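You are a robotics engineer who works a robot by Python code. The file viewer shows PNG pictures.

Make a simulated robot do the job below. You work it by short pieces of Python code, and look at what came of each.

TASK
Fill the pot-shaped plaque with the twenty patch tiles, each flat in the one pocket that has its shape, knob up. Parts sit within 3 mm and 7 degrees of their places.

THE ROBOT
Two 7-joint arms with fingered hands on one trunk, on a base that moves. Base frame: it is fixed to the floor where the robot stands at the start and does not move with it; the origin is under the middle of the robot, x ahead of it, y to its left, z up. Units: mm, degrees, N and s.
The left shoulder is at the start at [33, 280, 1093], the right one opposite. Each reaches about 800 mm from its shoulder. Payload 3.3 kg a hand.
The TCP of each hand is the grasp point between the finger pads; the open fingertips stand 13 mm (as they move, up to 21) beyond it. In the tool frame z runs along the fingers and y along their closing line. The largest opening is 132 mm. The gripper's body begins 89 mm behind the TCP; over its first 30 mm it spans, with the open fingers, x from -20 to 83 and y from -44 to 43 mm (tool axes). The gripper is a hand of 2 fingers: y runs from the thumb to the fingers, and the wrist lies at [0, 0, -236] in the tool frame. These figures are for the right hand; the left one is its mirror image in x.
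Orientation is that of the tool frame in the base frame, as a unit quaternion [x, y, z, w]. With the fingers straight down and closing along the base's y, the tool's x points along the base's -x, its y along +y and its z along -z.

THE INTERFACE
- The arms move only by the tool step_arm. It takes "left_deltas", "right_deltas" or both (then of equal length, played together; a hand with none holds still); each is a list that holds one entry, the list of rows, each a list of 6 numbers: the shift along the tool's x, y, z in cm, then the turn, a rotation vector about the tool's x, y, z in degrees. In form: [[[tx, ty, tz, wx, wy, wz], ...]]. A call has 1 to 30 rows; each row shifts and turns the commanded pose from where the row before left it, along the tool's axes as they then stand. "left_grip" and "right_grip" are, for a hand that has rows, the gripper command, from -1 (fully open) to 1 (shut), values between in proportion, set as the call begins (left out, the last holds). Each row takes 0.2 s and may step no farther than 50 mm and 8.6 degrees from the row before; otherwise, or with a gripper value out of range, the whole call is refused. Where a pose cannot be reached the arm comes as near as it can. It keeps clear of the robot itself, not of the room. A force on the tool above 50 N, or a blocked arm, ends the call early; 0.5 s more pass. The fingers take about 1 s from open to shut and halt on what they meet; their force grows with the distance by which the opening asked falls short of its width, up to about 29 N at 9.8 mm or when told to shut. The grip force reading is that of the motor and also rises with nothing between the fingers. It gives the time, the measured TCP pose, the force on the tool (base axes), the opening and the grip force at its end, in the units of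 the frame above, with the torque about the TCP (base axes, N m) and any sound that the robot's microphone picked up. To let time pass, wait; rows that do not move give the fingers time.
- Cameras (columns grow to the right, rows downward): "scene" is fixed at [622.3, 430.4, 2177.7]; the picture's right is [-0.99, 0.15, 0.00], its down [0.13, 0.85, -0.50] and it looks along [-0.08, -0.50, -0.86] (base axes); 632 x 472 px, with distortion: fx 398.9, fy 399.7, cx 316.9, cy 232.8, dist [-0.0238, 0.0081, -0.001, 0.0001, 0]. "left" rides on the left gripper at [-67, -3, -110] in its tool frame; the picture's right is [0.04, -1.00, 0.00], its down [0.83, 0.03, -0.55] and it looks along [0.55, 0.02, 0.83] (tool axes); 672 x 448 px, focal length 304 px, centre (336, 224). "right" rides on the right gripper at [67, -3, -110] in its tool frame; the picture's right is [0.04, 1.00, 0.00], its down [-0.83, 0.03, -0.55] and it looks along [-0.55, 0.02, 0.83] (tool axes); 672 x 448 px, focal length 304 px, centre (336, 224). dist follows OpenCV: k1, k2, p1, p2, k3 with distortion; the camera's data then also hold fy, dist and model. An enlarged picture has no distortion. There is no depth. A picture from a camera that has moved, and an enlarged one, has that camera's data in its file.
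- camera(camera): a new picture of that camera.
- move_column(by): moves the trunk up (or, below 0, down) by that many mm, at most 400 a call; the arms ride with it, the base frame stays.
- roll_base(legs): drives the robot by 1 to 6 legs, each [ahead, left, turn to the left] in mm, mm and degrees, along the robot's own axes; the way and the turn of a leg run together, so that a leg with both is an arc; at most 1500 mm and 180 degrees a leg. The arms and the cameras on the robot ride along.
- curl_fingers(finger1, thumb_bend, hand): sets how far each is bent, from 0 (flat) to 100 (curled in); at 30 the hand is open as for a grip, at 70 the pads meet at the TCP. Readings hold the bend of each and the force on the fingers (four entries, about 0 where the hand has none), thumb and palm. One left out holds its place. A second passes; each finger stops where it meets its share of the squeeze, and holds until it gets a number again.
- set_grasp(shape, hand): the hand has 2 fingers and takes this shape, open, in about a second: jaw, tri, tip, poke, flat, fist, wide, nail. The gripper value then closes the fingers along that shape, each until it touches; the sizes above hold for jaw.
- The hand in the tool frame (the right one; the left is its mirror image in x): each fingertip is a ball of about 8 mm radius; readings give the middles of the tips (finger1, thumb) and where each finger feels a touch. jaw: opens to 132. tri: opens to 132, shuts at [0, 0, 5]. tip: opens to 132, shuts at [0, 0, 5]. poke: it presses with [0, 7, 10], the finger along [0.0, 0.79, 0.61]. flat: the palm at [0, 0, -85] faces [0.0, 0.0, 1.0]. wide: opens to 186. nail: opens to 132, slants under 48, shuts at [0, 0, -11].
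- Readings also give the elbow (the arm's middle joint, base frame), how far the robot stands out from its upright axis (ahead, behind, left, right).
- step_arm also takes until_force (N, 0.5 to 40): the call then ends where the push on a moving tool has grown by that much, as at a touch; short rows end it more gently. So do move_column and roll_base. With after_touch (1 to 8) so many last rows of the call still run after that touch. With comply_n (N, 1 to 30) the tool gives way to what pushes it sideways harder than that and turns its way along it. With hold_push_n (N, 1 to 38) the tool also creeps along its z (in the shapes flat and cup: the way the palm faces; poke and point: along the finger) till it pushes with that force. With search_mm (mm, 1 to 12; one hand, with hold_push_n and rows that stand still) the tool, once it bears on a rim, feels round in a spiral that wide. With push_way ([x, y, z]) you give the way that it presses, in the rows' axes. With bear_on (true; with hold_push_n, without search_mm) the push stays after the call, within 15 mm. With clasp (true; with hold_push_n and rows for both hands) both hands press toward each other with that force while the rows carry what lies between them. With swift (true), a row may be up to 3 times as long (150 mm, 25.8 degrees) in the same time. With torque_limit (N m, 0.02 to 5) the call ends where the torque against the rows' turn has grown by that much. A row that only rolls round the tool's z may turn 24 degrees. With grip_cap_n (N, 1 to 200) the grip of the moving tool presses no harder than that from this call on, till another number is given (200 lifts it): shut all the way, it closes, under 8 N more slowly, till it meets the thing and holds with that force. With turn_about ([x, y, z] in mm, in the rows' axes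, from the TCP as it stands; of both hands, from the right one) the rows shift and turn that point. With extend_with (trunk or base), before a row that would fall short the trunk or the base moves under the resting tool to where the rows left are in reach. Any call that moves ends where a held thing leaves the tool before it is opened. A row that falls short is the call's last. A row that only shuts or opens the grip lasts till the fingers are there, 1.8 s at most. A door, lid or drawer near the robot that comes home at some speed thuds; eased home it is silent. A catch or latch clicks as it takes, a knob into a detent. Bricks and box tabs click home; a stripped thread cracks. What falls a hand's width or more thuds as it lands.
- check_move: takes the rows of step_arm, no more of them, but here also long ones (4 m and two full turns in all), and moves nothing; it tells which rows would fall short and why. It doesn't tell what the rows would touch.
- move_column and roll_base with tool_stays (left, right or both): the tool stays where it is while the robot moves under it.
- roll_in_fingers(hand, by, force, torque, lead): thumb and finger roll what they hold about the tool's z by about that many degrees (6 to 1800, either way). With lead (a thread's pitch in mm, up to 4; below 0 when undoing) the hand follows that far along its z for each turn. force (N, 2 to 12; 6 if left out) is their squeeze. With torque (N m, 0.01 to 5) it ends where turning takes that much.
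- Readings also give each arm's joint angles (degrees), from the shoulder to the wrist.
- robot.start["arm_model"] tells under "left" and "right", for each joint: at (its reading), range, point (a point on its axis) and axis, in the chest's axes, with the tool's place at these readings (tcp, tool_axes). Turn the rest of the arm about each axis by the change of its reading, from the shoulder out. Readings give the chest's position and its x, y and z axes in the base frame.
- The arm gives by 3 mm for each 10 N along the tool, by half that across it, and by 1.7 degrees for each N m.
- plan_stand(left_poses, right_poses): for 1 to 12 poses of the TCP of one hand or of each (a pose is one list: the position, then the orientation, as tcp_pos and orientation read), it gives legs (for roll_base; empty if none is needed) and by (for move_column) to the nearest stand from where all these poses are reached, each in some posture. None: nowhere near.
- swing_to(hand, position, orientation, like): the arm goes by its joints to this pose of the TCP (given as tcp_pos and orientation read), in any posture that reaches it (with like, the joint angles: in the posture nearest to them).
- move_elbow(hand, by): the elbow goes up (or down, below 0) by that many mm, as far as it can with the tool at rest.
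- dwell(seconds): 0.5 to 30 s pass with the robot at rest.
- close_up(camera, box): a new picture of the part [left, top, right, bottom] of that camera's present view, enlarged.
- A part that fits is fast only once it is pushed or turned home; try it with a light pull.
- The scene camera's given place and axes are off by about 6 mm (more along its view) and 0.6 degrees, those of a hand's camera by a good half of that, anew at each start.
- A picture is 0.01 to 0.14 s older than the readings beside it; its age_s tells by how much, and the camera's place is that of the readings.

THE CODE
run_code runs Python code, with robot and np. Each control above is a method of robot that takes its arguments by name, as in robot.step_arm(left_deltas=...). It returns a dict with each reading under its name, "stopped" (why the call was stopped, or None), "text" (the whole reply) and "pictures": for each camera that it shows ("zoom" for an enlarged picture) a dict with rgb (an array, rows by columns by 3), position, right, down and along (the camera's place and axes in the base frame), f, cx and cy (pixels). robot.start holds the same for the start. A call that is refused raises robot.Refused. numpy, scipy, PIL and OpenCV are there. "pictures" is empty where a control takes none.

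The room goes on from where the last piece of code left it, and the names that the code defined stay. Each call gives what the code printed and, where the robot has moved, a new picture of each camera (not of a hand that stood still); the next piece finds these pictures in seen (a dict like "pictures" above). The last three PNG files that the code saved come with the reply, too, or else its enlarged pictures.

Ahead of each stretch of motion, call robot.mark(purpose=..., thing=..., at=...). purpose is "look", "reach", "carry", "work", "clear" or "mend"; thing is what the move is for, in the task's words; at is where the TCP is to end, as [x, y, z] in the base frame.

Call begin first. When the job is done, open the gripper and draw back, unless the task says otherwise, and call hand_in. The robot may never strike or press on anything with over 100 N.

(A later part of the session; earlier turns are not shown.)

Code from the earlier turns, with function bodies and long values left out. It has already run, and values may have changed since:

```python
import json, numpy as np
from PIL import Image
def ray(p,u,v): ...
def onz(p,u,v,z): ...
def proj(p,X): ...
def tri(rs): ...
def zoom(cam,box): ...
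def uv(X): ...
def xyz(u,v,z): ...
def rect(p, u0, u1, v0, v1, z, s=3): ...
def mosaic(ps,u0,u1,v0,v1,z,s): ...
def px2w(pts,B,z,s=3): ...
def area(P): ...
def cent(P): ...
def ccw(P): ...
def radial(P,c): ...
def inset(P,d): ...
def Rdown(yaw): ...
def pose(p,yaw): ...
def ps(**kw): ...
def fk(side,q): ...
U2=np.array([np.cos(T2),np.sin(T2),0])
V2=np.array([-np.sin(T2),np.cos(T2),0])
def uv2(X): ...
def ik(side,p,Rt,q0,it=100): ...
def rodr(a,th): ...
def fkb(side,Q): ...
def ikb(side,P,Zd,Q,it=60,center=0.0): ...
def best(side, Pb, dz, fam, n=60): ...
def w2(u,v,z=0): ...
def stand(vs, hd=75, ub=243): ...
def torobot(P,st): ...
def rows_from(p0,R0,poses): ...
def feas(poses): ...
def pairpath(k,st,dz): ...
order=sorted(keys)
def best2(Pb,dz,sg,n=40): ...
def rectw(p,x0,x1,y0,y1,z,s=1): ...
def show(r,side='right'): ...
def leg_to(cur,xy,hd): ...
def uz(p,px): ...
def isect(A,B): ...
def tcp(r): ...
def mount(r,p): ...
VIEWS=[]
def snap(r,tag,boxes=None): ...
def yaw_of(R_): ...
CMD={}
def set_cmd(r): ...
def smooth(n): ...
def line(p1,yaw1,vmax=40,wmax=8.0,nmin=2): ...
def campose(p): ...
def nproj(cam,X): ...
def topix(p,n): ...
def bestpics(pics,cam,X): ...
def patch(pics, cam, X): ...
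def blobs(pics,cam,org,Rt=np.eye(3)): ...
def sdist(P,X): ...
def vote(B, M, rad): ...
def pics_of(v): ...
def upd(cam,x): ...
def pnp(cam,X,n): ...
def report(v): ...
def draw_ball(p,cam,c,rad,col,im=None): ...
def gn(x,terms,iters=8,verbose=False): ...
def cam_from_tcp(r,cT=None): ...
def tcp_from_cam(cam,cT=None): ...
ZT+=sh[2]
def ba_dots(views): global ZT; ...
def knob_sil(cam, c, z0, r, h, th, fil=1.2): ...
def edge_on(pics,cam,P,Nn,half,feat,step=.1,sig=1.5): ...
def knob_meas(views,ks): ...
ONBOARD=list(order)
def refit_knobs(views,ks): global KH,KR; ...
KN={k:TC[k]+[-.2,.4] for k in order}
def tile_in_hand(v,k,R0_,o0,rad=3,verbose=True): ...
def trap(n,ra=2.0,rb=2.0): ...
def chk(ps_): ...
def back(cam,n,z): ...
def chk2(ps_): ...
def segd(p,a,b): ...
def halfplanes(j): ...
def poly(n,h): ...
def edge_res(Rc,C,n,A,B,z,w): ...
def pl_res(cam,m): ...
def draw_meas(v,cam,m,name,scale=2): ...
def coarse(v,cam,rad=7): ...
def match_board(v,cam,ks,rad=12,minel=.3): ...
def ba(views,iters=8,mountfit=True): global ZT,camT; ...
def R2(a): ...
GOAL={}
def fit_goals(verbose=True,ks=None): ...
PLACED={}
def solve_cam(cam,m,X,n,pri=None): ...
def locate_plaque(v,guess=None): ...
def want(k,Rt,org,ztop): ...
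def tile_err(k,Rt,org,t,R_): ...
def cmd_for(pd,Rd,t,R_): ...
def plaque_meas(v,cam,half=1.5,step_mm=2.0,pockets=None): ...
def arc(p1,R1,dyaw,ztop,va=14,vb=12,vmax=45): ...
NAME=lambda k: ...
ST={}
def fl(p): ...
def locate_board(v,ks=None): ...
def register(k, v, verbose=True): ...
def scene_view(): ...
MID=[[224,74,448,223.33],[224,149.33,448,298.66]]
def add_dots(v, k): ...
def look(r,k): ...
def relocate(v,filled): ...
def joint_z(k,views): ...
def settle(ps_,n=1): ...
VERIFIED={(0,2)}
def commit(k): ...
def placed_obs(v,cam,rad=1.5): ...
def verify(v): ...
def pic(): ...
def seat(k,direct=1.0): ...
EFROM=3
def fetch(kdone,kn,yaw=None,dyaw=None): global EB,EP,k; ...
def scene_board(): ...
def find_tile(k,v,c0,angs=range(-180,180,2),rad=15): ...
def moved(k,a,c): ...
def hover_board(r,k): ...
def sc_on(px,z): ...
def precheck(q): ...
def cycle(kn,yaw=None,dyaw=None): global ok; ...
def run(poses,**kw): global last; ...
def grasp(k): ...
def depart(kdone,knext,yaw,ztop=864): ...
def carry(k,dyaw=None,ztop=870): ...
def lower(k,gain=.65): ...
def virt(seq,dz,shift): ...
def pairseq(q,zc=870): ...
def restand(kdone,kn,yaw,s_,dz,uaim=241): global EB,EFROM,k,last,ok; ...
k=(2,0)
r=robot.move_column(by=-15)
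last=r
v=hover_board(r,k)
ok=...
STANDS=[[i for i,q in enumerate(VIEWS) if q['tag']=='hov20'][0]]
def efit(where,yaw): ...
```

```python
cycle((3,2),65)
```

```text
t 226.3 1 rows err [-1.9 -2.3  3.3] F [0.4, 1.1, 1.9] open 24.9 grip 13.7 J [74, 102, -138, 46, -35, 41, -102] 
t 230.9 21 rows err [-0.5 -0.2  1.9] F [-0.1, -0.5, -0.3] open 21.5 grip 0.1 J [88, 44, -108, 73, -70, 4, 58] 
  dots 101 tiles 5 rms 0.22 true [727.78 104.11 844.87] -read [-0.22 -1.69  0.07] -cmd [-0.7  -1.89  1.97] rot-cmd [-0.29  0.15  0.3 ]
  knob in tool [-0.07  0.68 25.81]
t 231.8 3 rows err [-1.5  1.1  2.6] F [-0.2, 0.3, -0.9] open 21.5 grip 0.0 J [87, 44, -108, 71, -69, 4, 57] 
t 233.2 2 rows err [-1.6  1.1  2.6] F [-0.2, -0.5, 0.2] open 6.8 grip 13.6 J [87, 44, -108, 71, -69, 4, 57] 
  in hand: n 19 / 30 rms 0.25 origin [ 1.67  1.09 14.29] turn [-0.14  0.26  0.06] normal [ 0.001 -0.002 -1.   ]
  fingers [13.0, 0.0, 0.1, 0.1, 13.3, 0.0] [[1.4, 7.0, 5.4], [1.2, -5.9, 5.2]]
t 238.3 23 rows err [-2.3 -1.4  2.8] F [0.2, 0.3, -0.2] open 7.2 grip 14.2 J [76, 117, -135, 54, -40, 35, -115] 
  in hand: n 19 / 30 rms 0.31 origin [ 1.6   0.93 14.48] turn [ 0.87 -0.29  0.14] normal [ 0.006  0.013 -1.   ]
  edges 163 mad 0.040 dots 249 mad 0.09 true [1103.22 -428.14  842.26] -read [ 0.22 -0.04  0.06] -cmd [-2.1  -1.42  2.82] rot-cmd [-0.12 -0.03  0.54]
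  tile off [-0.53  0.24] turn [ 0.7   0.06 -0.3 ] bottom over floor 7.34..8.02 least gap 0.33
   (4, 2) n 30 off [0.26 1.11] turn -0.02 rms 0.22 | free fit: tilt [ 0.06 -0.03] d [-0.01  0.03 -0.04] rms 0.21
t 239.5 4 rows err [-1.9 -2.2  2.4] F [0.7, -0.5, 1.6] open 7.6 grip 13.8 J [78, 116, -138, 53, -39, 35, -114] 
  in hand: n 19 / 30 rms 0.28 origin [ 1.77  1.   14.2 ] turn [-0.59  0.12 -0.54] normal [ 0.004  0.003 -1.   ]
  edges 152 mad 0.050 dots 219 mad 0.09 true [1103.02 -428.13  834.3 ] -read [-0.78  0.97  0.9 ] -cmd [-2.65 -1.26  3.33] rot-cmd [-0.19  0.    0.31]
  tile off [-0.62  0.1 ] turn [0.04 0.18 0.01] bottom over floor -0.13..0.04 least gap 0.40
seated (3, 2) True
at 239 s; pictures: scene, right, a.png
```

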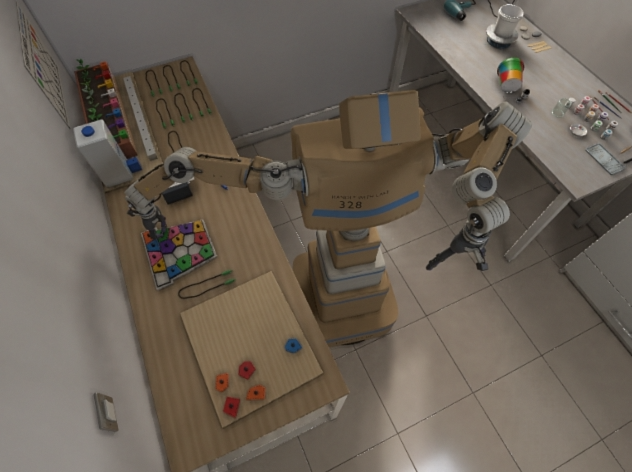

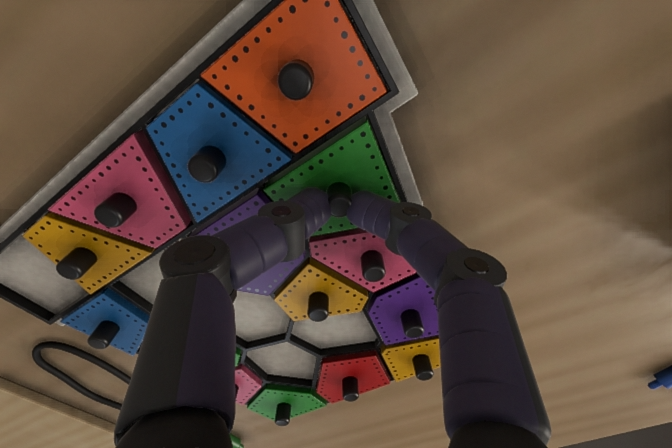

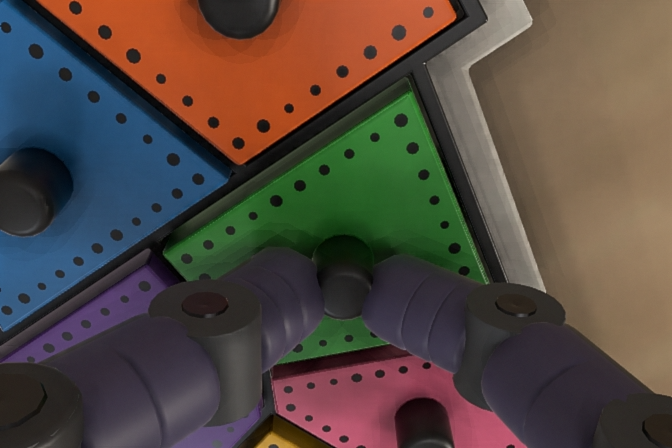

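```python
cycle((3,3),130)
```

```text
t 240.8 1 rows err [-2.4 -1.5  2.6] F [-0.2, -0.8, 0.0] open 27.8 grip 13.9 J [78, 116, -138, 53, -39, 35, -114] 
t 245.6 23 rows err [0.2 0.2 2.6] F [-0.6, 0.0, -0.2] open 21.8 grip 0.1 J [90, 40, -109, 89, -70, 0, 13] 
  dots 22 tiles 1 rms 0.19 true [647.74  76.86 846.44] -read [ 0.64 -0.84  0.54] -cmd [ 0.81 -0.65  3.14] rot-cmd [-0.4  -0.12  0.18]
  knob in tool [-0.62  1.73 27.39]
t 246.5 3 rows err [-0.6 -0.2  1.9] F [-0.3, -0.6, 1.4] open 21.9 grip 0.1 J [90, 39, -112, 89, -67, 0, 13] 
t 247.4 2 rows err [0.2 0.1 4.7] F [0.6, 0.0, 2.7] open 5.0 grip 13.6 J [90, 39, -112, 88, -67, 0, 13] 
  in hand: n 17 / 28 rms 0.14 origin [-0.26  0.73 15.58] turn [-0.04  0.13  0.03] normal [ 0.004  0.002 -1.   ]
  fingers [3.2, 0.0, 0.0, 0.0, 4.3, 0.0] [[0.3, 7.5, 8.0], [0.3, -8.8, 9.2]]
grasp?
seated (3, 3) False
at 247 s; pictures: scene, right, a.png
```

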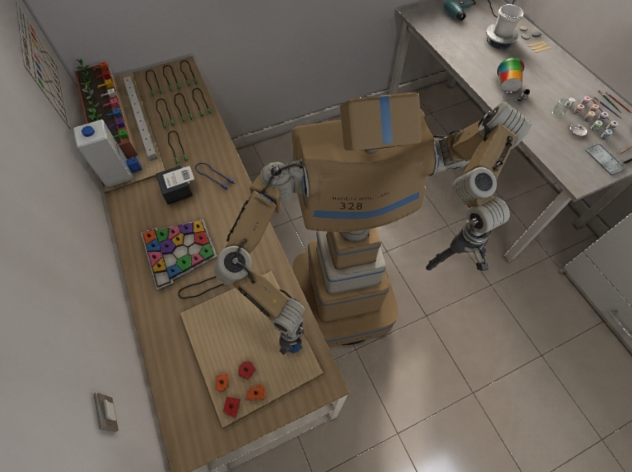

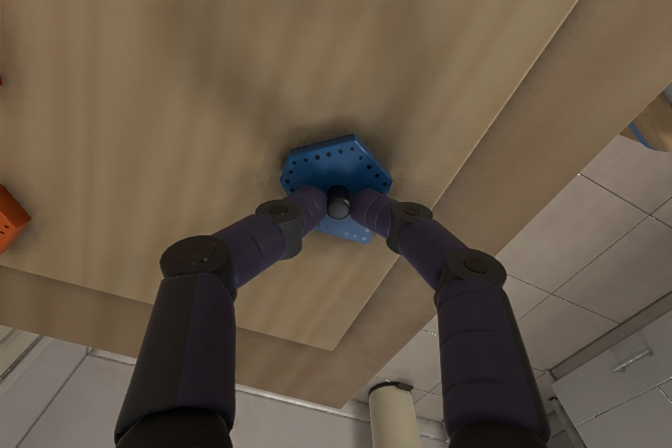

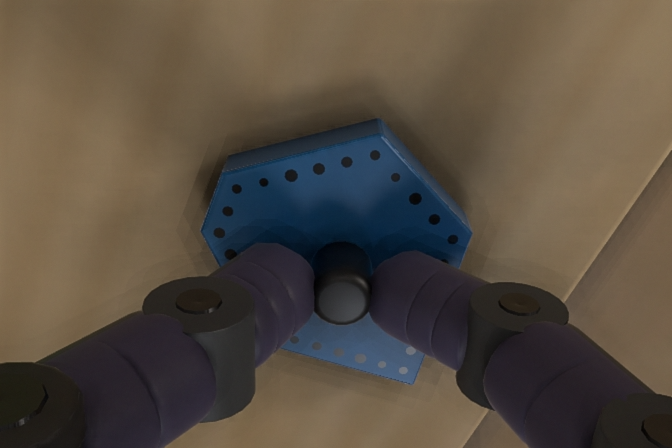

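```python
print(last['right_fingertips'])
EP=efit('p',ST['yaw']+np.degrees(GOAL[k][0]))
if carry(k) is not None: ok=seat(k)
print(ok); pic()
```

```text
[[-0.3, 12.0, 6.7], [0.0, -13.0, 5.2]]
t 251.8 21 rows err [-0.9 -2.6  0.8] F [0.1, -0.5, -0.1] open 8.0 grip 14.1 J [77, 133, -114, 102, -54, 1, -103] 
  in hand: n 19 / 28 rms 0.11 origin [-0.37  0.53 14.32] turn [0.59 0.02 1.71] normal [ 0.004  0.013 -1.   ]
  edges 73 mad 0.042 dots 169 mad 0.13 true [ 980.39 -348.73  841.95] -read [-0.11  0.77 -0.35] -cmd [-1.06 -1.85  0.49] rot-cmd [-0.26 -0.2   0.36]
  tile off [ 0.49 -0.33] turn [ 0.5  -0.17 -2.05] bottom over floor 7.27..7.74 least gap -0.01
t 252.7 3 rows err [-1.8  0.   2.2] F [0.0, 0.1, 0.6] open 8.0 grip 14.4 J [76, 132, -114, 101, -54, 2, -104] 
  in hand: n 19 / 28 rms 0.10 origin [-0.38  0.53 14.32] turn [ 0.01 -0.01  0.  ] normal [ 0.004  0.013 -1.   ]
  edges 68 mad 0.040 dots 168 mad 0.13 true [ 979.73 -347.15  842.96] -read [ 0.43 -0.55 -0.44] -cmd [-1.34 -0.53  1.78] rot-cmd [-0.26  0.26  0.13]
  tile off [-0.32  1.13] turn [ 0.08  0.45 -0.54] bottom over floor 8.30..8.74 least gap -0.23
t 253.5 3 rows err [-2.9 -1.9  2.7] F [0.8, -0.5, -0.1] open 8.0 grip 13.9 J [76, 132, -114, 101, -54, 2, -104] 
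  in hand: n 19 / 28 rms 0.11 origin [-0.38  0.53 14.33] turn [ 0.01 -0.   -0.  ] normal [ 0.004  0.013 -1.   ]
  edges 70 mad 0.042 dots 166 mad 0.13 true [ 979.27 -348.05  842.46] -read [ 0.87  1.35 -0.14] -cmd [-2.05 -0.55  2.57] rot-cmd [-0.28  0.26  0.12]
  tile off [-0.78  0.22] turn [ 0.06  0.46 -0.55] bottom over floor 7.79..8.23 least gap -0.04
t 254.5 4 rows err [-1.7 -2.1  2.8] F [-0.5, -1.6, 1.8] open 8.0 grip 14.1 J [78, 132, -115, 100, -54, 2, -105] 
  in hand: n 19 / 28 rms 0.10 origin [-0.43  0.58 14.37] turn [ 0.05  0.13 -0.3 ] normal [ 0.002  0.014 -1.   ]
  edges 67 mad 0.036 dots 162 mad 0.12 true [ 980.45 -348.61  834.41] -read [0.35 1.09 0.51] -cmd [-1.38 -0.97  3.31] rot-cmd [-0.26  0.25  0.13]
  tile off [ 0.34 -0.37] turn [ 0.11  0.31 -0.25] bottom over floor -0.24..0.07 least gap 0.55
True
at 254 s; pictures: scene, right, a.png
```

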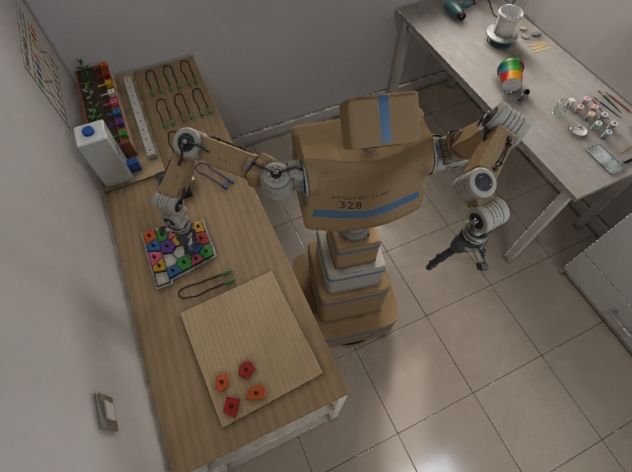

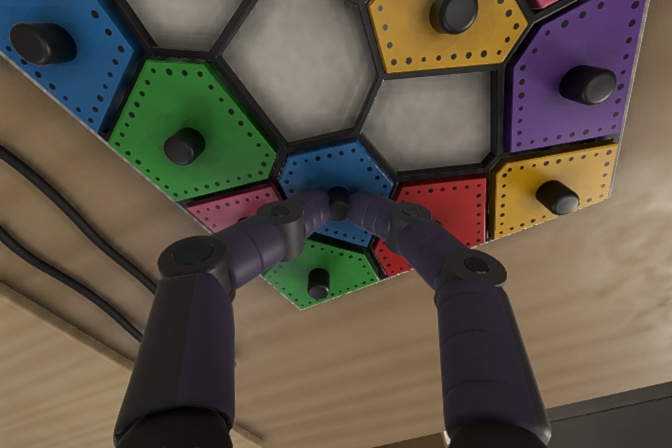

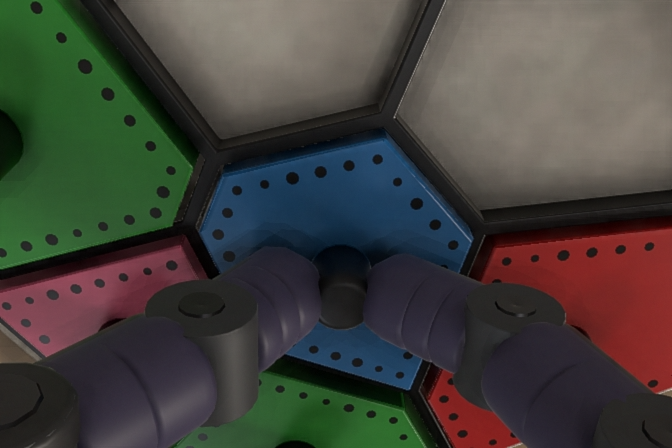

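```python
GZ=15.2
def grasp(k):
    add_dots(VIEWS[-1],k)
    t,R_=ST['t'],ST['R']; d=np.r_[KN[k],ZT+GZ]-t
    if np.linalg.norm(d[:2])>6: print('far off',d); return False
    d[:2]*=.6 if np.linalg.norm(d[:2])<2 else .75; pc=CMD['p']+d; Rc=CMD['R']; dz=-d[2]
    run([(pc+[0,0,dz*.55],Rc),(pc+[0,0,dz*.15],Rc),(pc,Rc)])
    r=run([(pc,Rc)]*2,right_grip=1.0,grip_cap_n=14)
    v=snap(r,'grip%d%d'%k,MID); VIEWS.pop()
    if r['right_opening']<3: return False
    ONBOARD.remove(k)
    ST['hand']=tile_in_hand(v,k,R_.inv().as_matrix(),[0,0.3,14.6])
    print('  fingers',r['right_finger forces'],r.get('right_touch'))
    return r['right_opening']<14 and r['right_grasp_force']>5 and ST['hand'][1][2]<16.8 and abs(ST['hand'][1][0])<2.6
cycle((3,1),150)
```

```text
t 256.5 1 rows err [-1.  -0.9  3.6] F [0.5, -1.3, 3.2] open 23.0 grip 0.1 J [78, 132, -115, 100, -54, 2, -105] 
t 261.4 19 rows err [ 0.9 -2.4  2. ] F [0.2, -0.1, 0.0] open 20.7 grip 0.0 J [87, 42, -109, 47, -71, 12, -48] 
  dots 88 tiles 4 rms 0.28 true [809.7  131.04 845.86] -read [ 0.3  -0.16 -0.24] -cmd [ 1.15 -2.56  1.79] rot-cmd [-0.03  0.03  0.26]
  knob in tool [-2.11 -0.56 26.8 ]
t 262.4 3 rows err [ 0.7 -0.6  1.8] F [0.1, 0.9, 0.6] open 21.6 grip 0.0 J [85, 40, -110, 43, -69, 14, -49] 
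t 263.9 2 rows err [ 0.6 -0.6  1.7] F [0.4, 0.0, 0.1] open 8.0 grip 14.3 J [85, 40, -110, 43, -69, 14, -49] 
  in hand: n 20 / 31 rms 0.14 origin [-0.51  0.16 14.31] turn [-0.24 -0.1   2.96] normal [ 0.002 -0.003 -1.   ]
  fingers [12.7, 0.1, 0.0, 0.0, 12.8, 0.0] [[0.1, 5.7, 4.8], [-0.1, -6.4, 4.5]]
t 268.8 21 rows err [-1.9 -2.4  2.2] F [0.6, -0.4, -0.5] open 8.5 grip 13.9 J [80, 127, -113, 85, -58, 9, -76] 
  in hand: n 20 / 31 rms 0.13 origin [-0.43 -0.02 14.24] turn [1.14 0.06 0.84] normal [ 0.     0.017 -1.   ]
  edges 144 mad 0.022 dots 238 mad 0.10 true [1033.03 -346.46  843.66] -read [-0.57  0.54  0.46] -cmd [-2.46 -1.89  2.69] rot-cmd [-0.09  0.12  0.37]
  tile off [-0.8  -0.24] turn [ 0.54 -0.58 -1.16] bottom over floor 8.88..9.66 least gap 0.08
   (3, 3) n 12 off [0.19 0.51] turn -0.49 rms 0.27 | free fit: tilt [-0.19  0.12] d [-0.01  0.02 -0.01] rms 0.25
t 269.7 3 rows err [-0.7 -2.1  2.6] F [0.0, 0.1, -0.7] open 8.5 grip 13.9 J [79, 125, -114, 83, -58, 10, -77] 
  in hand: n 21 / 31 rms 0.46 origin [-0.43 -0.01 14.24] turn [ 0.03 -0.04  0.01] normal [ 0.001  0.017 -1.   ]
  edges 144 mad 0.025 dots 241 mad 0.09 true [1034.38 -346.41  841.63] -read [-1.02  0.09 -0.07] -cmd [-1.73 -2.03  2.54] rot-cmd [-0.13  0.26  0.36]
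  tile off [ 0.39 -0.32] turn [ 0.09  0.05 -0.19] bottom over floor 7.20..7.29 least gap 0.52
t 270.9 4 rows err [-2.2 -2.3  4.1] F [0.2, -0.3, 0.4] open 8.5 grip 14.0 J [80, 125, -115, 83, -57, 9, -77] 
  in hand: n 20 / 31 rms 0.13 origin [-0.38 -0.02 14.2 ] turn [0.09 0.14 0.04] normal [-0.001  0.019 -1.   ]
  edges 150 mad 0.025 dots 232 mad 0.09 true [1033.72 -345.61  834.4 ] -read [ 0.02  0.89 -0.7 ] -cmd [-2.15 -1.45  3.36] rot-cmd [-0.13  0.27  0.38]
  tile off [-0.25  0.44] turn [ 0.05 -0.1  -0.21] bottom over floor 0.01..0.12 least gap 0.48
seated (3, 1) True
at 271 s; pictures: scene, right, a.png
```

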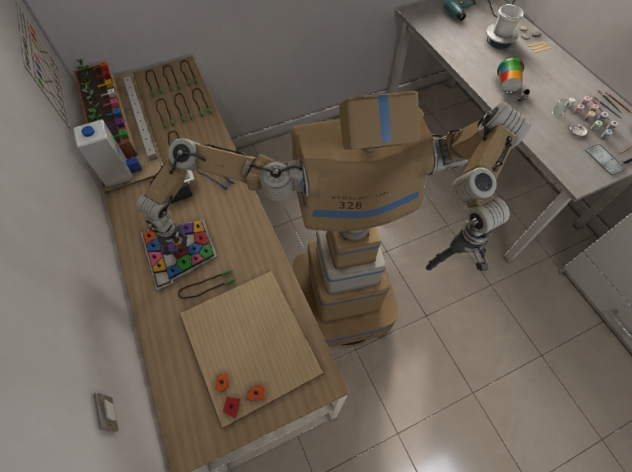

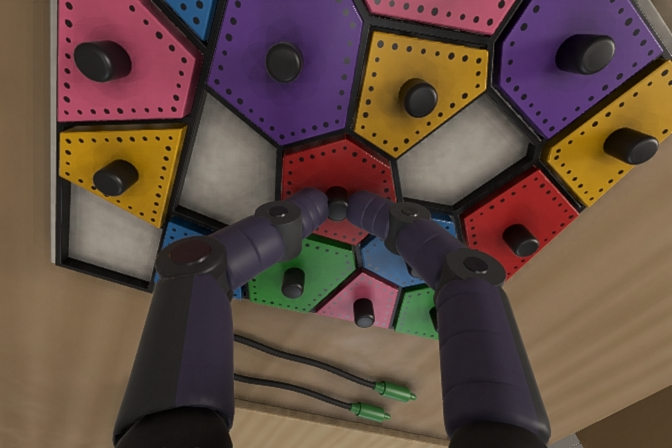

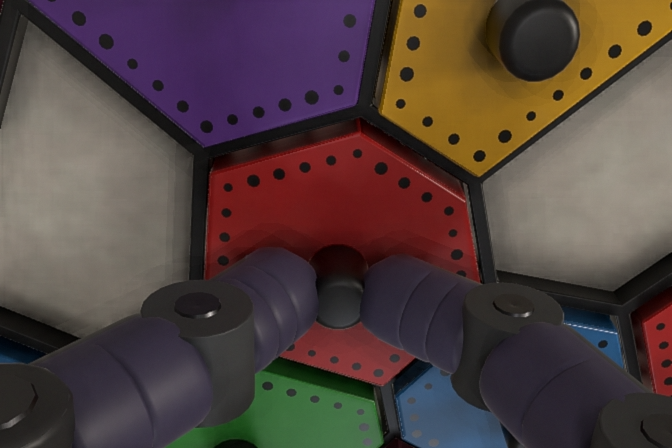

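```python
rem=[q for q in order if q in ONBOARD]; print(rem,[precheck(q) for q in rem])
for du in (0,4):
  for s_ in (90,100,110,120,130,140,150):
    print(du,s_,' '.join('%d%d'%q if virt(pairseq(q),0,V2*s_+U2*du)=='ok' else '..' for q in rem))
```

```text
[(3, 0), (4, 0), (4, 1)] [np.True_, np.True_, np.True_]
0 90 30 .. 41
0 100 30 .. 41
0 110 30 40 41
0 120 30 40 41
0 130 30 .. 41
0 140 30 .. 41
0 150 30 .. ..
4 90 30 .. 41
4 100 30 .. 41
4 110 30 40 41
4 120 30 40 41
4 130 30 40 41
4 140 30 .. 41
4 150 30 .. 41
at 271 s; pictures: scene, 1531_zoom.png, 1532_zoom.png, 1533_zoom.png
```

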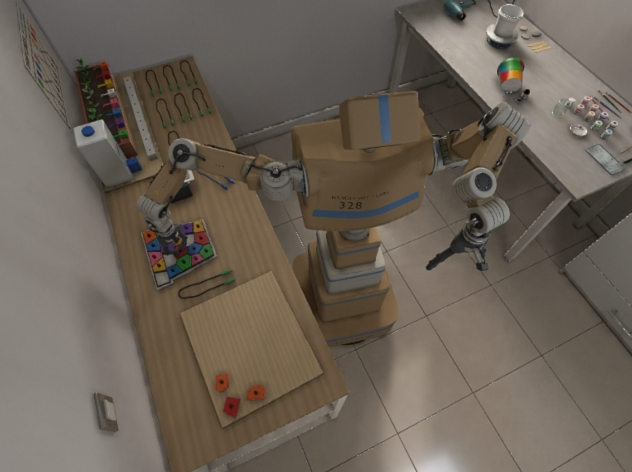

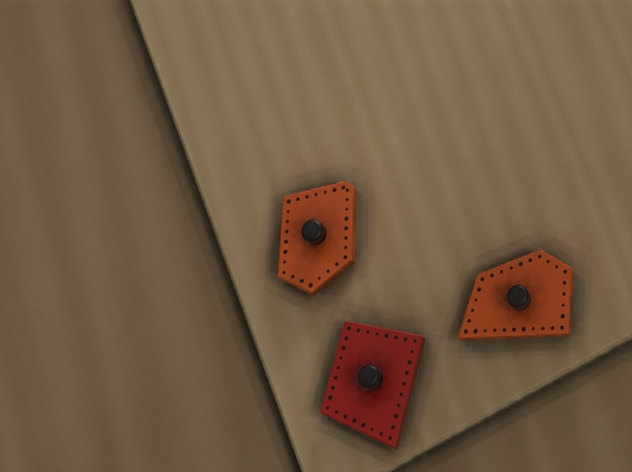

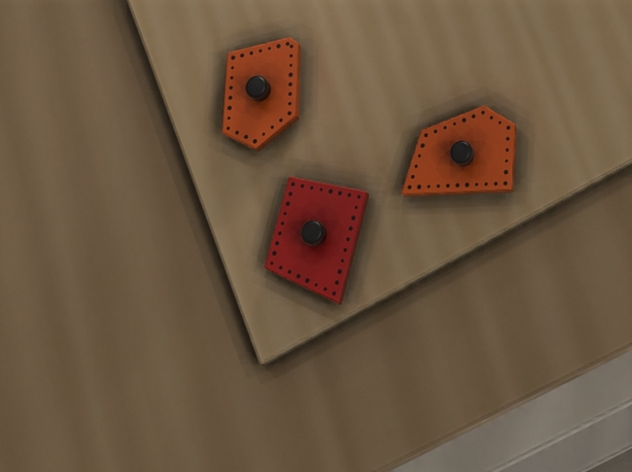

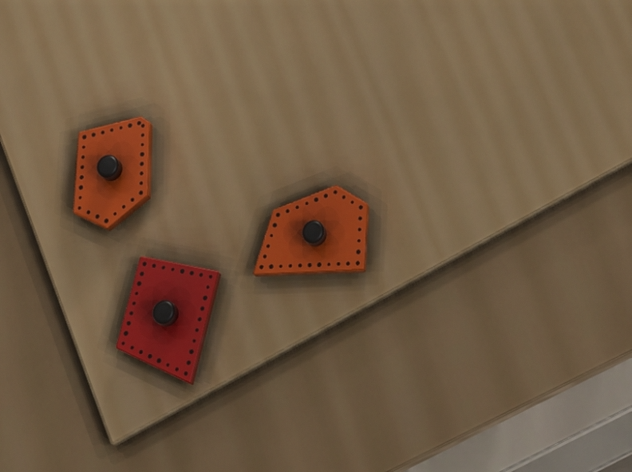

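```python
r=restand(k,(3,0),115,111,0,uaim=244)
if r is not None:
    k=(3,0); ok=False; STANDS.append(len(VIEWS)); v=hover_board(r,k)
    print(' '.join('%d%d'%q if virt(pairseq(q),0,np.zeros(3))=='ok' else '..' for q in rem))
pic()
```

```text
t 272.0 1 rows err [-2.5 -2.2  4.3] F [-0.8, 0.0, 1.8] open 26.2 grip 0.1 J [80, 125, -115, 83, -57, 9, -77] 
t 275.6 16 rows err [0.5 0.6 1.7] F [-0.2, 0.6, 0.4] open 22.2 grip 0.0 J [89, 62, -107, 56, -73, 9, -25] 
t 277.2 stop None pos [891.6, 158.6, 861.0] q [0.842, -0.539, -0.002, 0.001] F [1.3, -0.4, 0.7] open 22.2 grip 0.1
   J [89.2, 63.2, -106.9, 57.3, -73.6, 9.3, -25.6] base [324.0, -244.7, 93.4] chest [324.2, -238.0, 1231.6]
None [ 243.434 -324.953]
turned -0.13798379614637213 hand [891.6 158.6 861. ] aim [889.111 160.816]
  dots 69 tiles 3 rms 0.24 true [891.39 158.8  860.8 ] -read [-0.21  0.2  -0.2 ] -cmd [0.27 0.77 2.13] rot-cmd [0.24 0.24 0.41]
  knob in tool [-2.56  1.12 41.75]
30 40 41
at 277 s; pictures: scene, right, left, a.png
```

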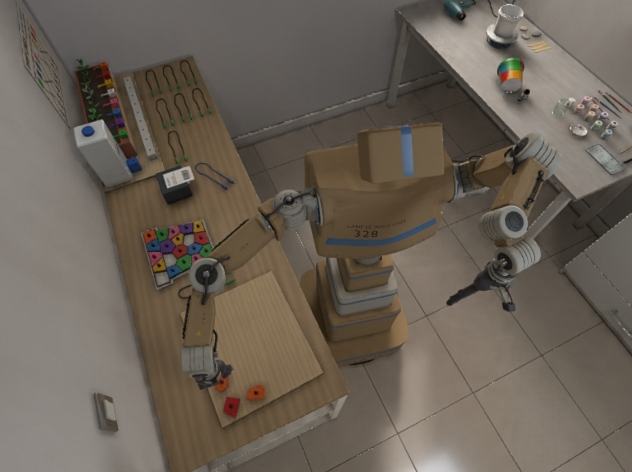

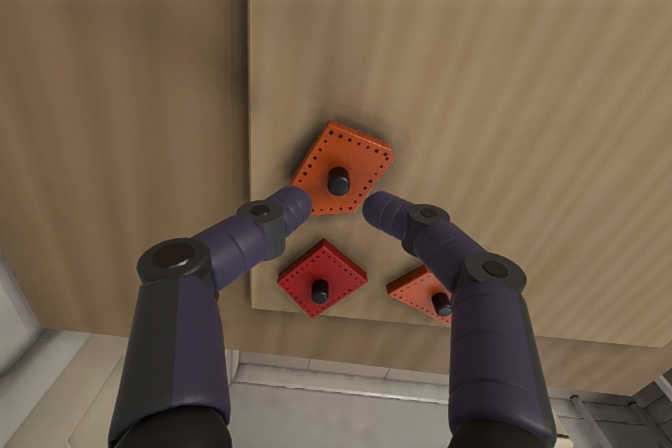

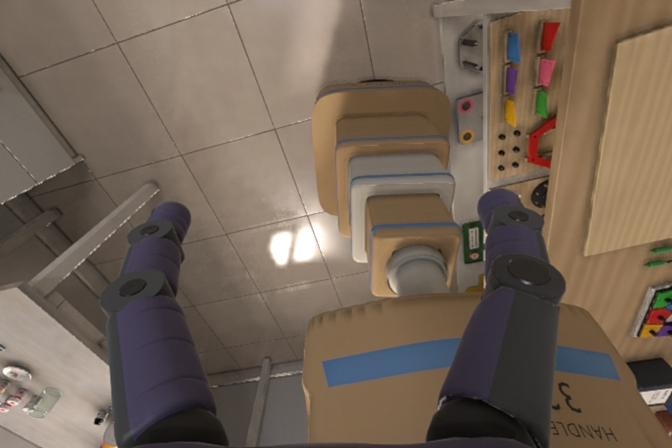

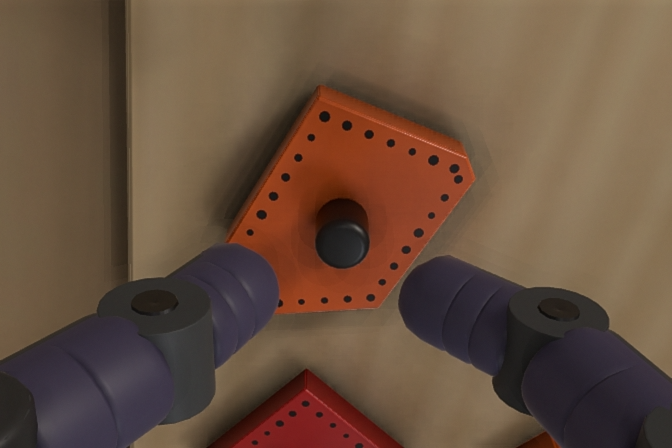

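```python
sv=scene_view(); Image.fromarray(sv['full']['rgb']).resize((1264,944),Image.BICUBIC).save('b.png')
for q in PLACED:
    g=register(q,sv,False); print(q,None if g is None else ((g[1]-GOAL[q][1]).round(2),(g[1]-PLACED[q][1]).round(2),round(np.degrees(g[0]-GOAL[q][0]),2)))
if v is not None and grasp(k):
    EP=efit('p',ST['yaw']+np.degrees(GOAL[k][0]))
    if carry(k) is not None: ok=seat(k)
print(ok); pic()
```

```text
(0, 2) (array([-0.42,  0.46]), array([-0.1 , -0.04]), np.float64(-0.03))
   (0, 0) not seen well
(0, 0) None
(1, 1) (array([0.07, 0.64]), array([-0.07, -0.09]), np.float64(-0.0))
(0, 3) (array([0.24, 0.32]), array([-0.08,  0.01]), np.float64(-0.38))
(1, 2) (array([0.37, 0.89]), array([-0.  ,  0.01]), np.float64(0.02))
(1, 3) (array([ 0.06, -0.47]), array([-0.14, -0.03]), np.float64(0.11))
(2, 3) (array([-0.6 ,  0.42]), array([-0.09, -0.04]), np.float64(0.02))
(2, 1) (array([-0.55, -0.38]), array([-0.07, -0.04]), np.float64(0.03))
   (1, 0) not seen well
(1, 0) None
(2, 2) (array([ 0.38, -0.57]), array([-0.05, -0.05]), np.float64(0.05))
(0, 1) (array([-0.37, -0.91]), array([-0.01, -0.03]), np.float64(0.0))
(2, 0) (array([0.35, 0.56]), array([ 0.02, -0.  ]), np.float64(0.05))
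(4, 3) (array([-0.56,  0.2 ]), array([-0.01, -0.09]), np.float64(0.01))
(4, 2) (array([0.24, 1.09]), array([-0.02, -0.02]), np.float64(0.0))
(3, 2) (array([0.32, 0.72]), array([0.93, 0.62]), np.float64(0.01))
(3, 3) (array([0.11, 0.47]), array([-0.08, -0.04]), np.float64(-0.51))
(3, 1) (array([-0.17,  0.53]), array([0.07, 0.09]), np.float64(-0.02))
t 278.1 3 rows err [-0.5  2.6  3.2] F [0.0, 0.2, 1.2] open 22.2 grip 0.1 J [84, 60, -107, 54, -69, 10, -25] 
t 279.8 2 rows err [-0.5  2.5  3.2] F [0.7, -0.3, 1.0] open 7.0 grip 6.3 J [84, 60, -107, 54, -69, 10, -25] 
  in hand: n 18 / 28 rms 0.11 origin [ 1.25  1.18 14.66] turn [ 0.01 -0.11 -2.38] normal [-0.004  0.002 -1.   ]
  fingers [6.2, 0.1, 0.1, 0.0, 6.4, 0.0] [[0.7, 7.0, 5.5], [1.4, -4.8, 5.5]]
t 284.4 21 rows err [-2.2  1.7  2.4] F [-0.7, -0.1, -0.1] open 6.4 grip 5.7 J [78, 139, -125, 73, -49, 20, -78] 
  in hand: n 18 / 28 rms 0.10 origin [ 1.48  1.04 15.13] turn [-0.08 -0.14 -0.76] normal [-0.001  0.001 -1.   ]
  edges 73 mad 0.038 dots 313 mad 0.10 true [1001.5  -392.09  843.17] -read [-0.3   0.01 -0.13] -cmd [-2.54  1.68  2.28] rot-cmd [0.06 0.27 0.37]
  tile off [-1.13  1.11] turn [0.02 0.19 0.44] bottom over floor 7.84..7.97 least gap -0.64
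   (3, 2) n 13 off [0.35 0.71] turn 0.01 rms 0.15 | free fit: tilt [0.14 0.05] d [-0.02 -0.02  0.01] rms 0.13
   (3, 1) n 11 off [-0.11  0.56] turn 0.01 rms 0.39 | free fit: tilt [0.31 0.01] d [ 0.04  0.22 -0.26] rms 0.34
t 285.2 3 rows err [-2.9  2.4  1.7] F [0.1, 0.4, 0.6] open 6.4 grip 6.2 J [78, 138, -125, 73, -49, 20, -79] 
  in hand: n 18 / 28 rms 0.10 origin [ 1.47  1.04 15.13] turn [ 0.01  0.   -0.  ] normal [-0.001  0.001 -1.   ]
  edges 71 mad 0.034 dots 320 mad 0.09 true [1002.25 -392.64  842.32] -read [ 0.25 -0.44  0.62] -cmd [-2.67  1.99  2.27] rot-cmd [0.07 0.28 0.37]
  tile off [-0.38  0.56] turn [0.03 0.19 0.44] bottom over floor 6.99..7.12 least gap 0.22
t 286.5 4 rows err [-2.6  1.9  3. ] F [-0.7, -0.6, 0.7] open 6.4 grip 5.7 J [80, 138, -127, 71, -49, 20, -79] 
  in hand: n 18 / 28 rms 0.11 origin [ 1.61  1.71 14.82] turn [0.29 0.12 0.28] normal [-0.003  0.006 -1.   ]
  edges 71 mad 0.050 dots 331 mad 0.10 true [1002.71 -393.1   835.07] -read [ 0.11  0.   -0.13] -cmd [-2.46  1.9   2.88] rot-cmd [0.02 0.29 0.36]
  tile off [-0.49 -0.29] turn [-0.03 -0.11  0.14] bottom over floor 0.07..0.16 least gap 0.52
True
at 286 s; pictures: scene, right, b.png, a.png
```

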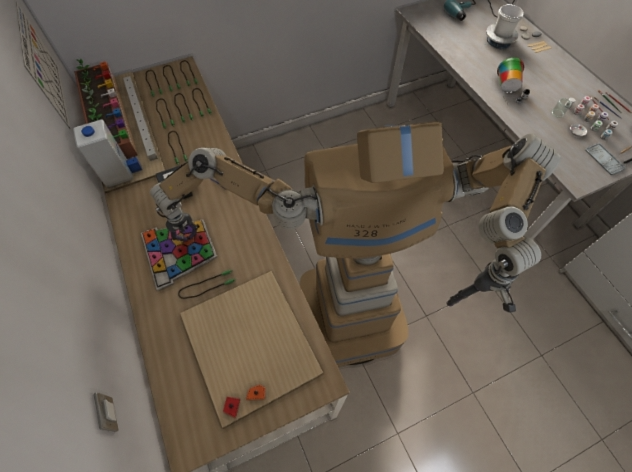

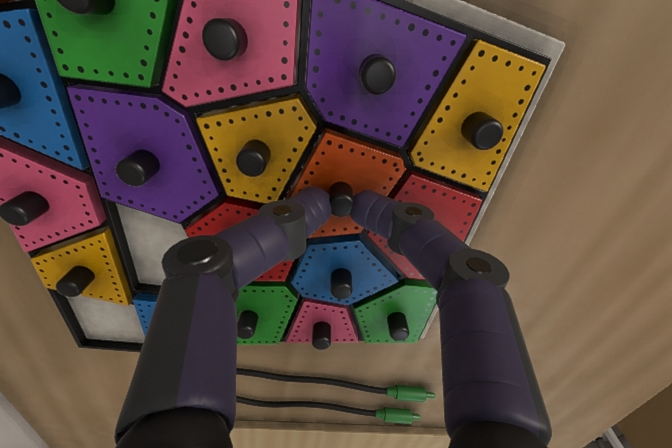

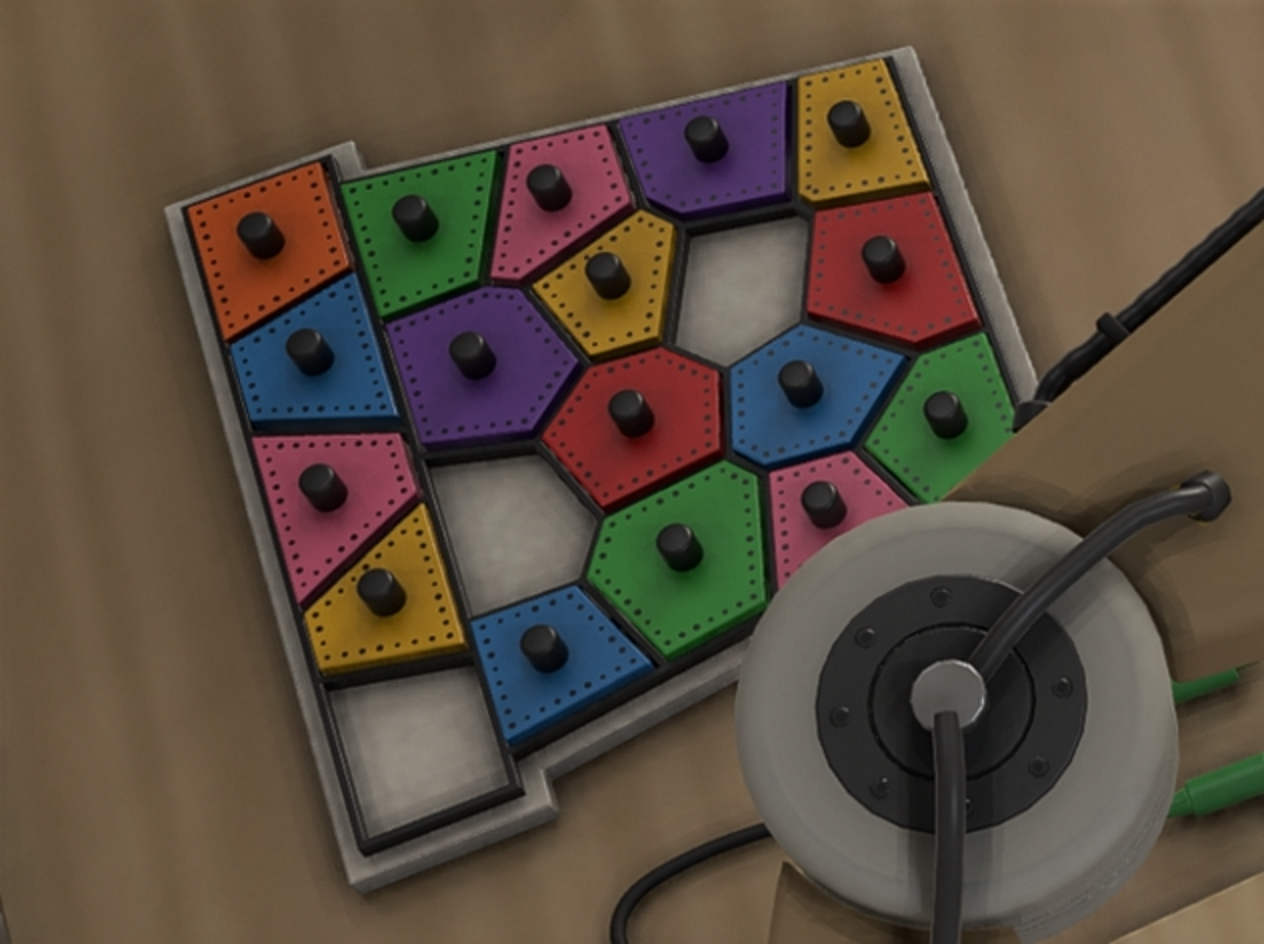

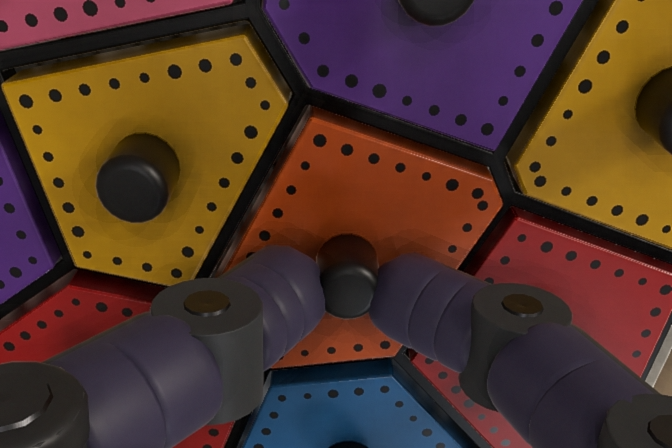

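```python
cycle((4,1),130)
```

```text
t 288.5 1 rows err [-1.7  3.1  2.6] F [-0.6, -0.1, 2.3] open 22.4 grip 0.0 J [80, 138, -127, 72, -49, 20, -79] 
t 294.0 22 rows err [-0.4  1.2 -0.2] F [0.3, 0.2, -0.3] open 22.3 grip 0.2 J [88, 50, -108, 63, -70, 7, -21] 
  dots 53 tiles 2 rms 0.44 true [780.88 210.12 844.56] -read [ 0.18 -0.38  0.86] -cmd [-0.23  0.83  0.62] rot-cmd [0.04 0.38 0.63]
  knob in tool [-0.41 -0.35 25.5 ]
t 295.1 3 rows err [-0.6  1.7  0.8] F [0.2, 0.3, 0.2] open 22.3 grip 0.0 J [87, 49, -108, 62, -69, 7, -22] 
t 296.2 2 rows err [-0.3  1.7  0.7] F [1.4, 0.4, 0.3] open 7.8 grip 14.0 J [87, 49, -108, 62, -69, 7, -21] 
  in hand: n 21 / 29 rms 0.38 origin [-0.41  1.47 15.02] turn [-0.06 -0.19 -0.85] normal [-0.001  0.004 -1.   ]
  fingers [12.3, 0.0, 0.0, 0.1, 12.5, 0.0] [[-0.3, 7.5, 5.4], [-0.2, -5.3, 3.7]]
t 301.3 22 rows err [-1.   1.2  1.9] F [-0.8, -0.5, -0.3] open 7.7 grip 13.9 J [87, 118, -129, 47, -56, 29, -30] 
  in hand: n 21 / 29 rms 0.38 origin [-0.47  1.54 15.28] turn [ 0.34  0.05 -0.23] normal [-0.002  0.01  -1.   ]
  edges 43 mad 0.034 dots 231 mad 0.13 true [1075.39 -317.99  843.46] -read [-1.31 -0.79 -0.24] -cmd [-2.3   0.39  1.64] rot-cmd [-0.12  0.23  0.38]
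  tile off [ 0.23 -0.84] turn [-0.5  -0.19 -0.09] bottom over floor 7.78..8.37 least gap 0.09
t 302.4 4 rows err [-1.5  2.9  1.5] F [-0.5, -2.3, 1.6] open 8.0 grip 13.8 J [89, 117, -133, 46, -55, 29, -29] 
  in hand: n 21 / 29 rms 0.39 origin [-0.37  1.61 15.02] turn [-1.23 -0.36 -0.45] normal [ 0.004 -0.012 -1.   ]
  edges 33 mad 0.042 dots 219 mad 0.14 true [1075.05 -316.32  834.7 ] -read [-0.95 -1.42  0.2 ] -cmd [-2.49  1.52  1.7 ] rot-cmd [-0.15  0.31  0.38]
  tile off [-0.24  0.78] turn [0.38 0.8  0.36] bottom over floor -1.01..-0.01 least gap 0.03
seated (4, 1) True
at 302 s; pictures: scene, right, a.png
```

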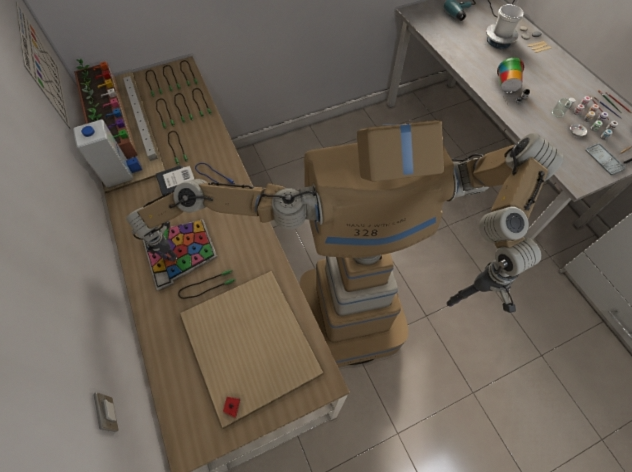

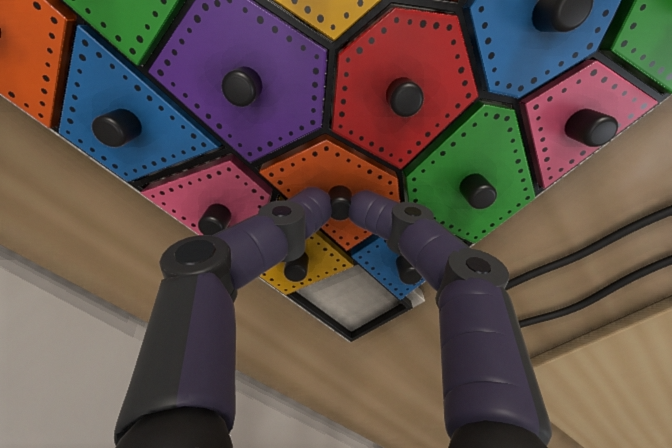

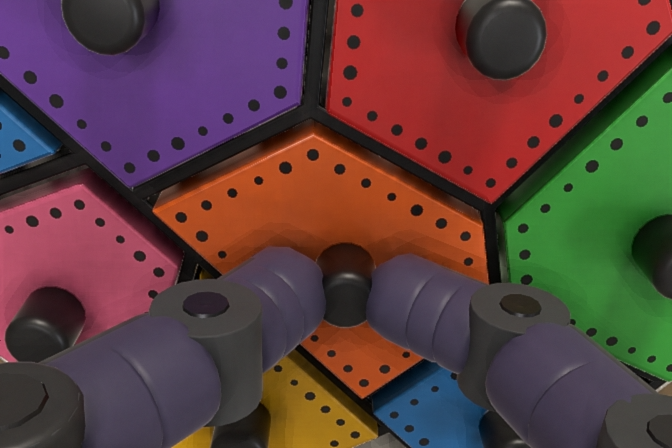

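```python
cycle((4,0),100)
```

```text
t 303.7 1 rows err [-0.8  3.7  0.8] F [0.2, -0.4, -0.3] open 24.1 grip 6.3 J [89, 117, -132, 46, -55, 29, -29] 
t 304.4 21 rows err [ 215.  -552.3  -10.7] F [-0.7, 0.0, -0.5] open 22.9 grip 0.1 J [89, 117, -133, 46, -55, 29, -29] stopped in row 1 (right hand): the held thing left the tool; the commanded pose is now the measured one
{'stopped in row 1 (right hand)': 'the held thing left the tool; the commanded pose is now the measured one'}
Traceback (most recent call last):
  File "code43", line 50, in locate_board
    cam,e=pnp(cam,X,n)
          ~~~^^^^^^^^^
  File "code23", line 29, in pnp
    s=least_squares(f,np.zeros(6),loss='soft_l1',f_scale=.7,x_scale=[.005]*3+[1]*3)
  File "code23", line 28, in <lambda>
    f=lambda x:((nproj(upd(cam,x),X)-n)*900).ravel()
                 ~~~~~^^^^^^^^^^^^^^
  File "code22", line 7, in nproj
    Y=(np.asarray(X,float)-cam[1])@cam[0].T; return Y[...,:2]/Y[...,2:3]
       ~~~~~~~~~~~~~~~~~~~^~~~~~~
ValueError: operands could not be broadcast together with shapes (0,) (3,)
at 304 s; pictures: scene, right, 1693_zoom.png, 1694_zoom.png, 1695_zoom.png
```

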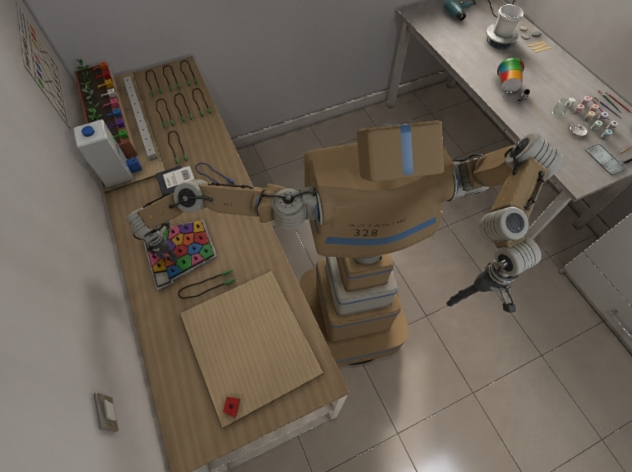

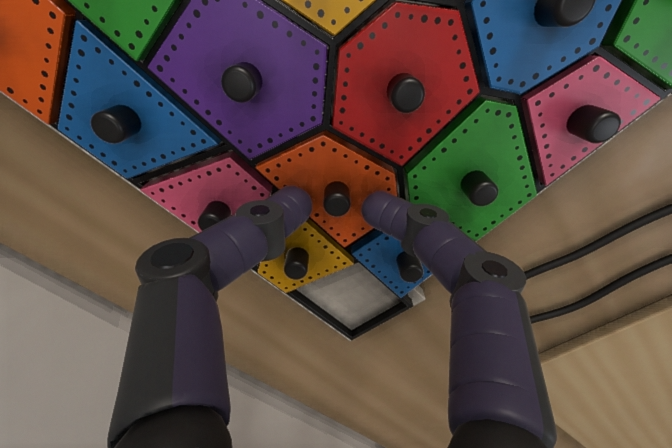

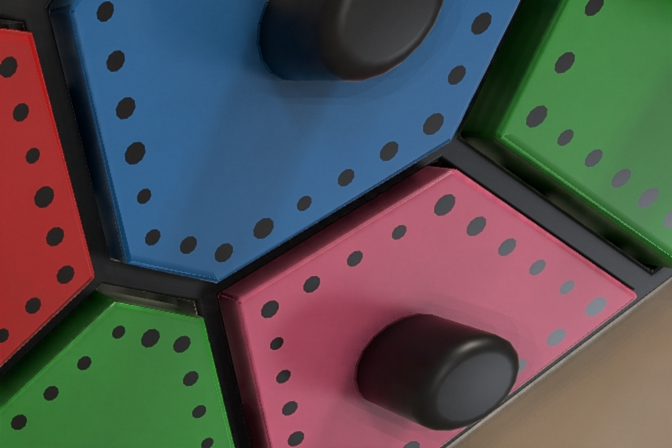

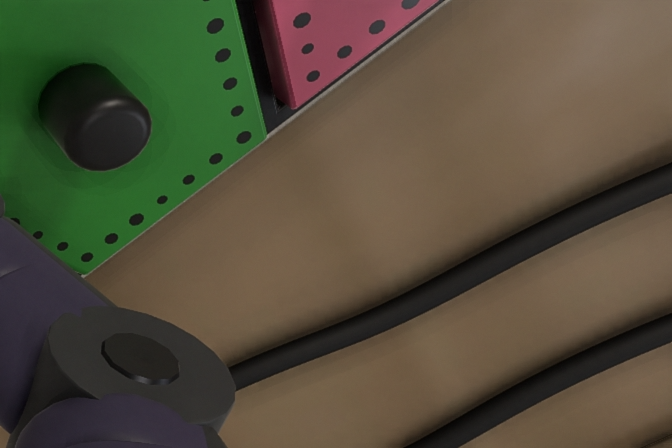

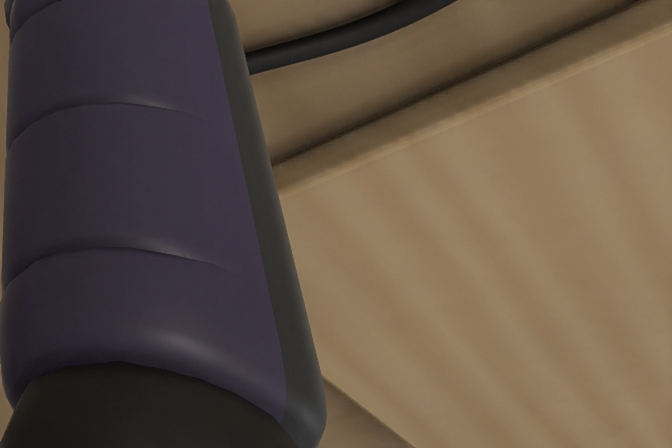

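```python
v=VIEWS.pop(); v['tag']='free41'
set_cmd(last); ST['yaw']=yaw_of(CMD['R'])
ST['t'],ST['R']=locate_plaque(v); g=register((4,1),v); register((3,0),v)
if g is not None: PLACED[4,1]=g; VERIFIED.add((4,1))
verify(v)
k=(4,0); ok=False; EB=np.r_[(ST['t']-CMD['p'])[:2]*.5,0.]; print(EB,precheck(k))
ps_=settle(arc(np.r_[KN[k],ZT+27]-EB,Rdown(100),100-ST['yaw'],864),1)
if chk(ps_):
    robot.mark(purpose='reach',thing=NAME(k),at=fl(np.r_[KN[k],ZT+14]))
    r=run(ps_); ST['yaw']=100
    if not r['stopped']: v=hover_board(r,k)
pic()
```

```text
edges 44 mad 0.046 dots 209 mad 0.13 true [1075.84 -315.1   834.79] -read [-1.36 -0.9   0.89] -cmd [-1.36 -0.9   0.89] rot-cmd [ 0.06 -0.04  0.47]
   (4, 1) n 21 off [ 0.81 -0.55] turn 0.15 rms 0.63 | free fit: tilt [0.41 0.84] d [ 0.09  0.18 -0.42] rms 0.40
   (3, 0) not seen well
[-0.678 -0.45   0.   ] True
t 309.5 21 rows err [-0.3 -2.8  0.2] F [0.5, -0.1, 0.1] open 23.2 grip 0.0 J [84, 34, -138, 20, -59, 44, -5] 
  dots 25 tiles 1 rms 0.29 true [862.19 236.26 845.6 ] -read [ 0.09 -0.44 -0.7 ] -cmd [-0.22 -3.2  -0.46] rot-cmd [-0.1   0.47  0.56]
  knob in tool [-2.8  -0.28 26.54]
at 309 s; pictures: scene, right, a.png
```

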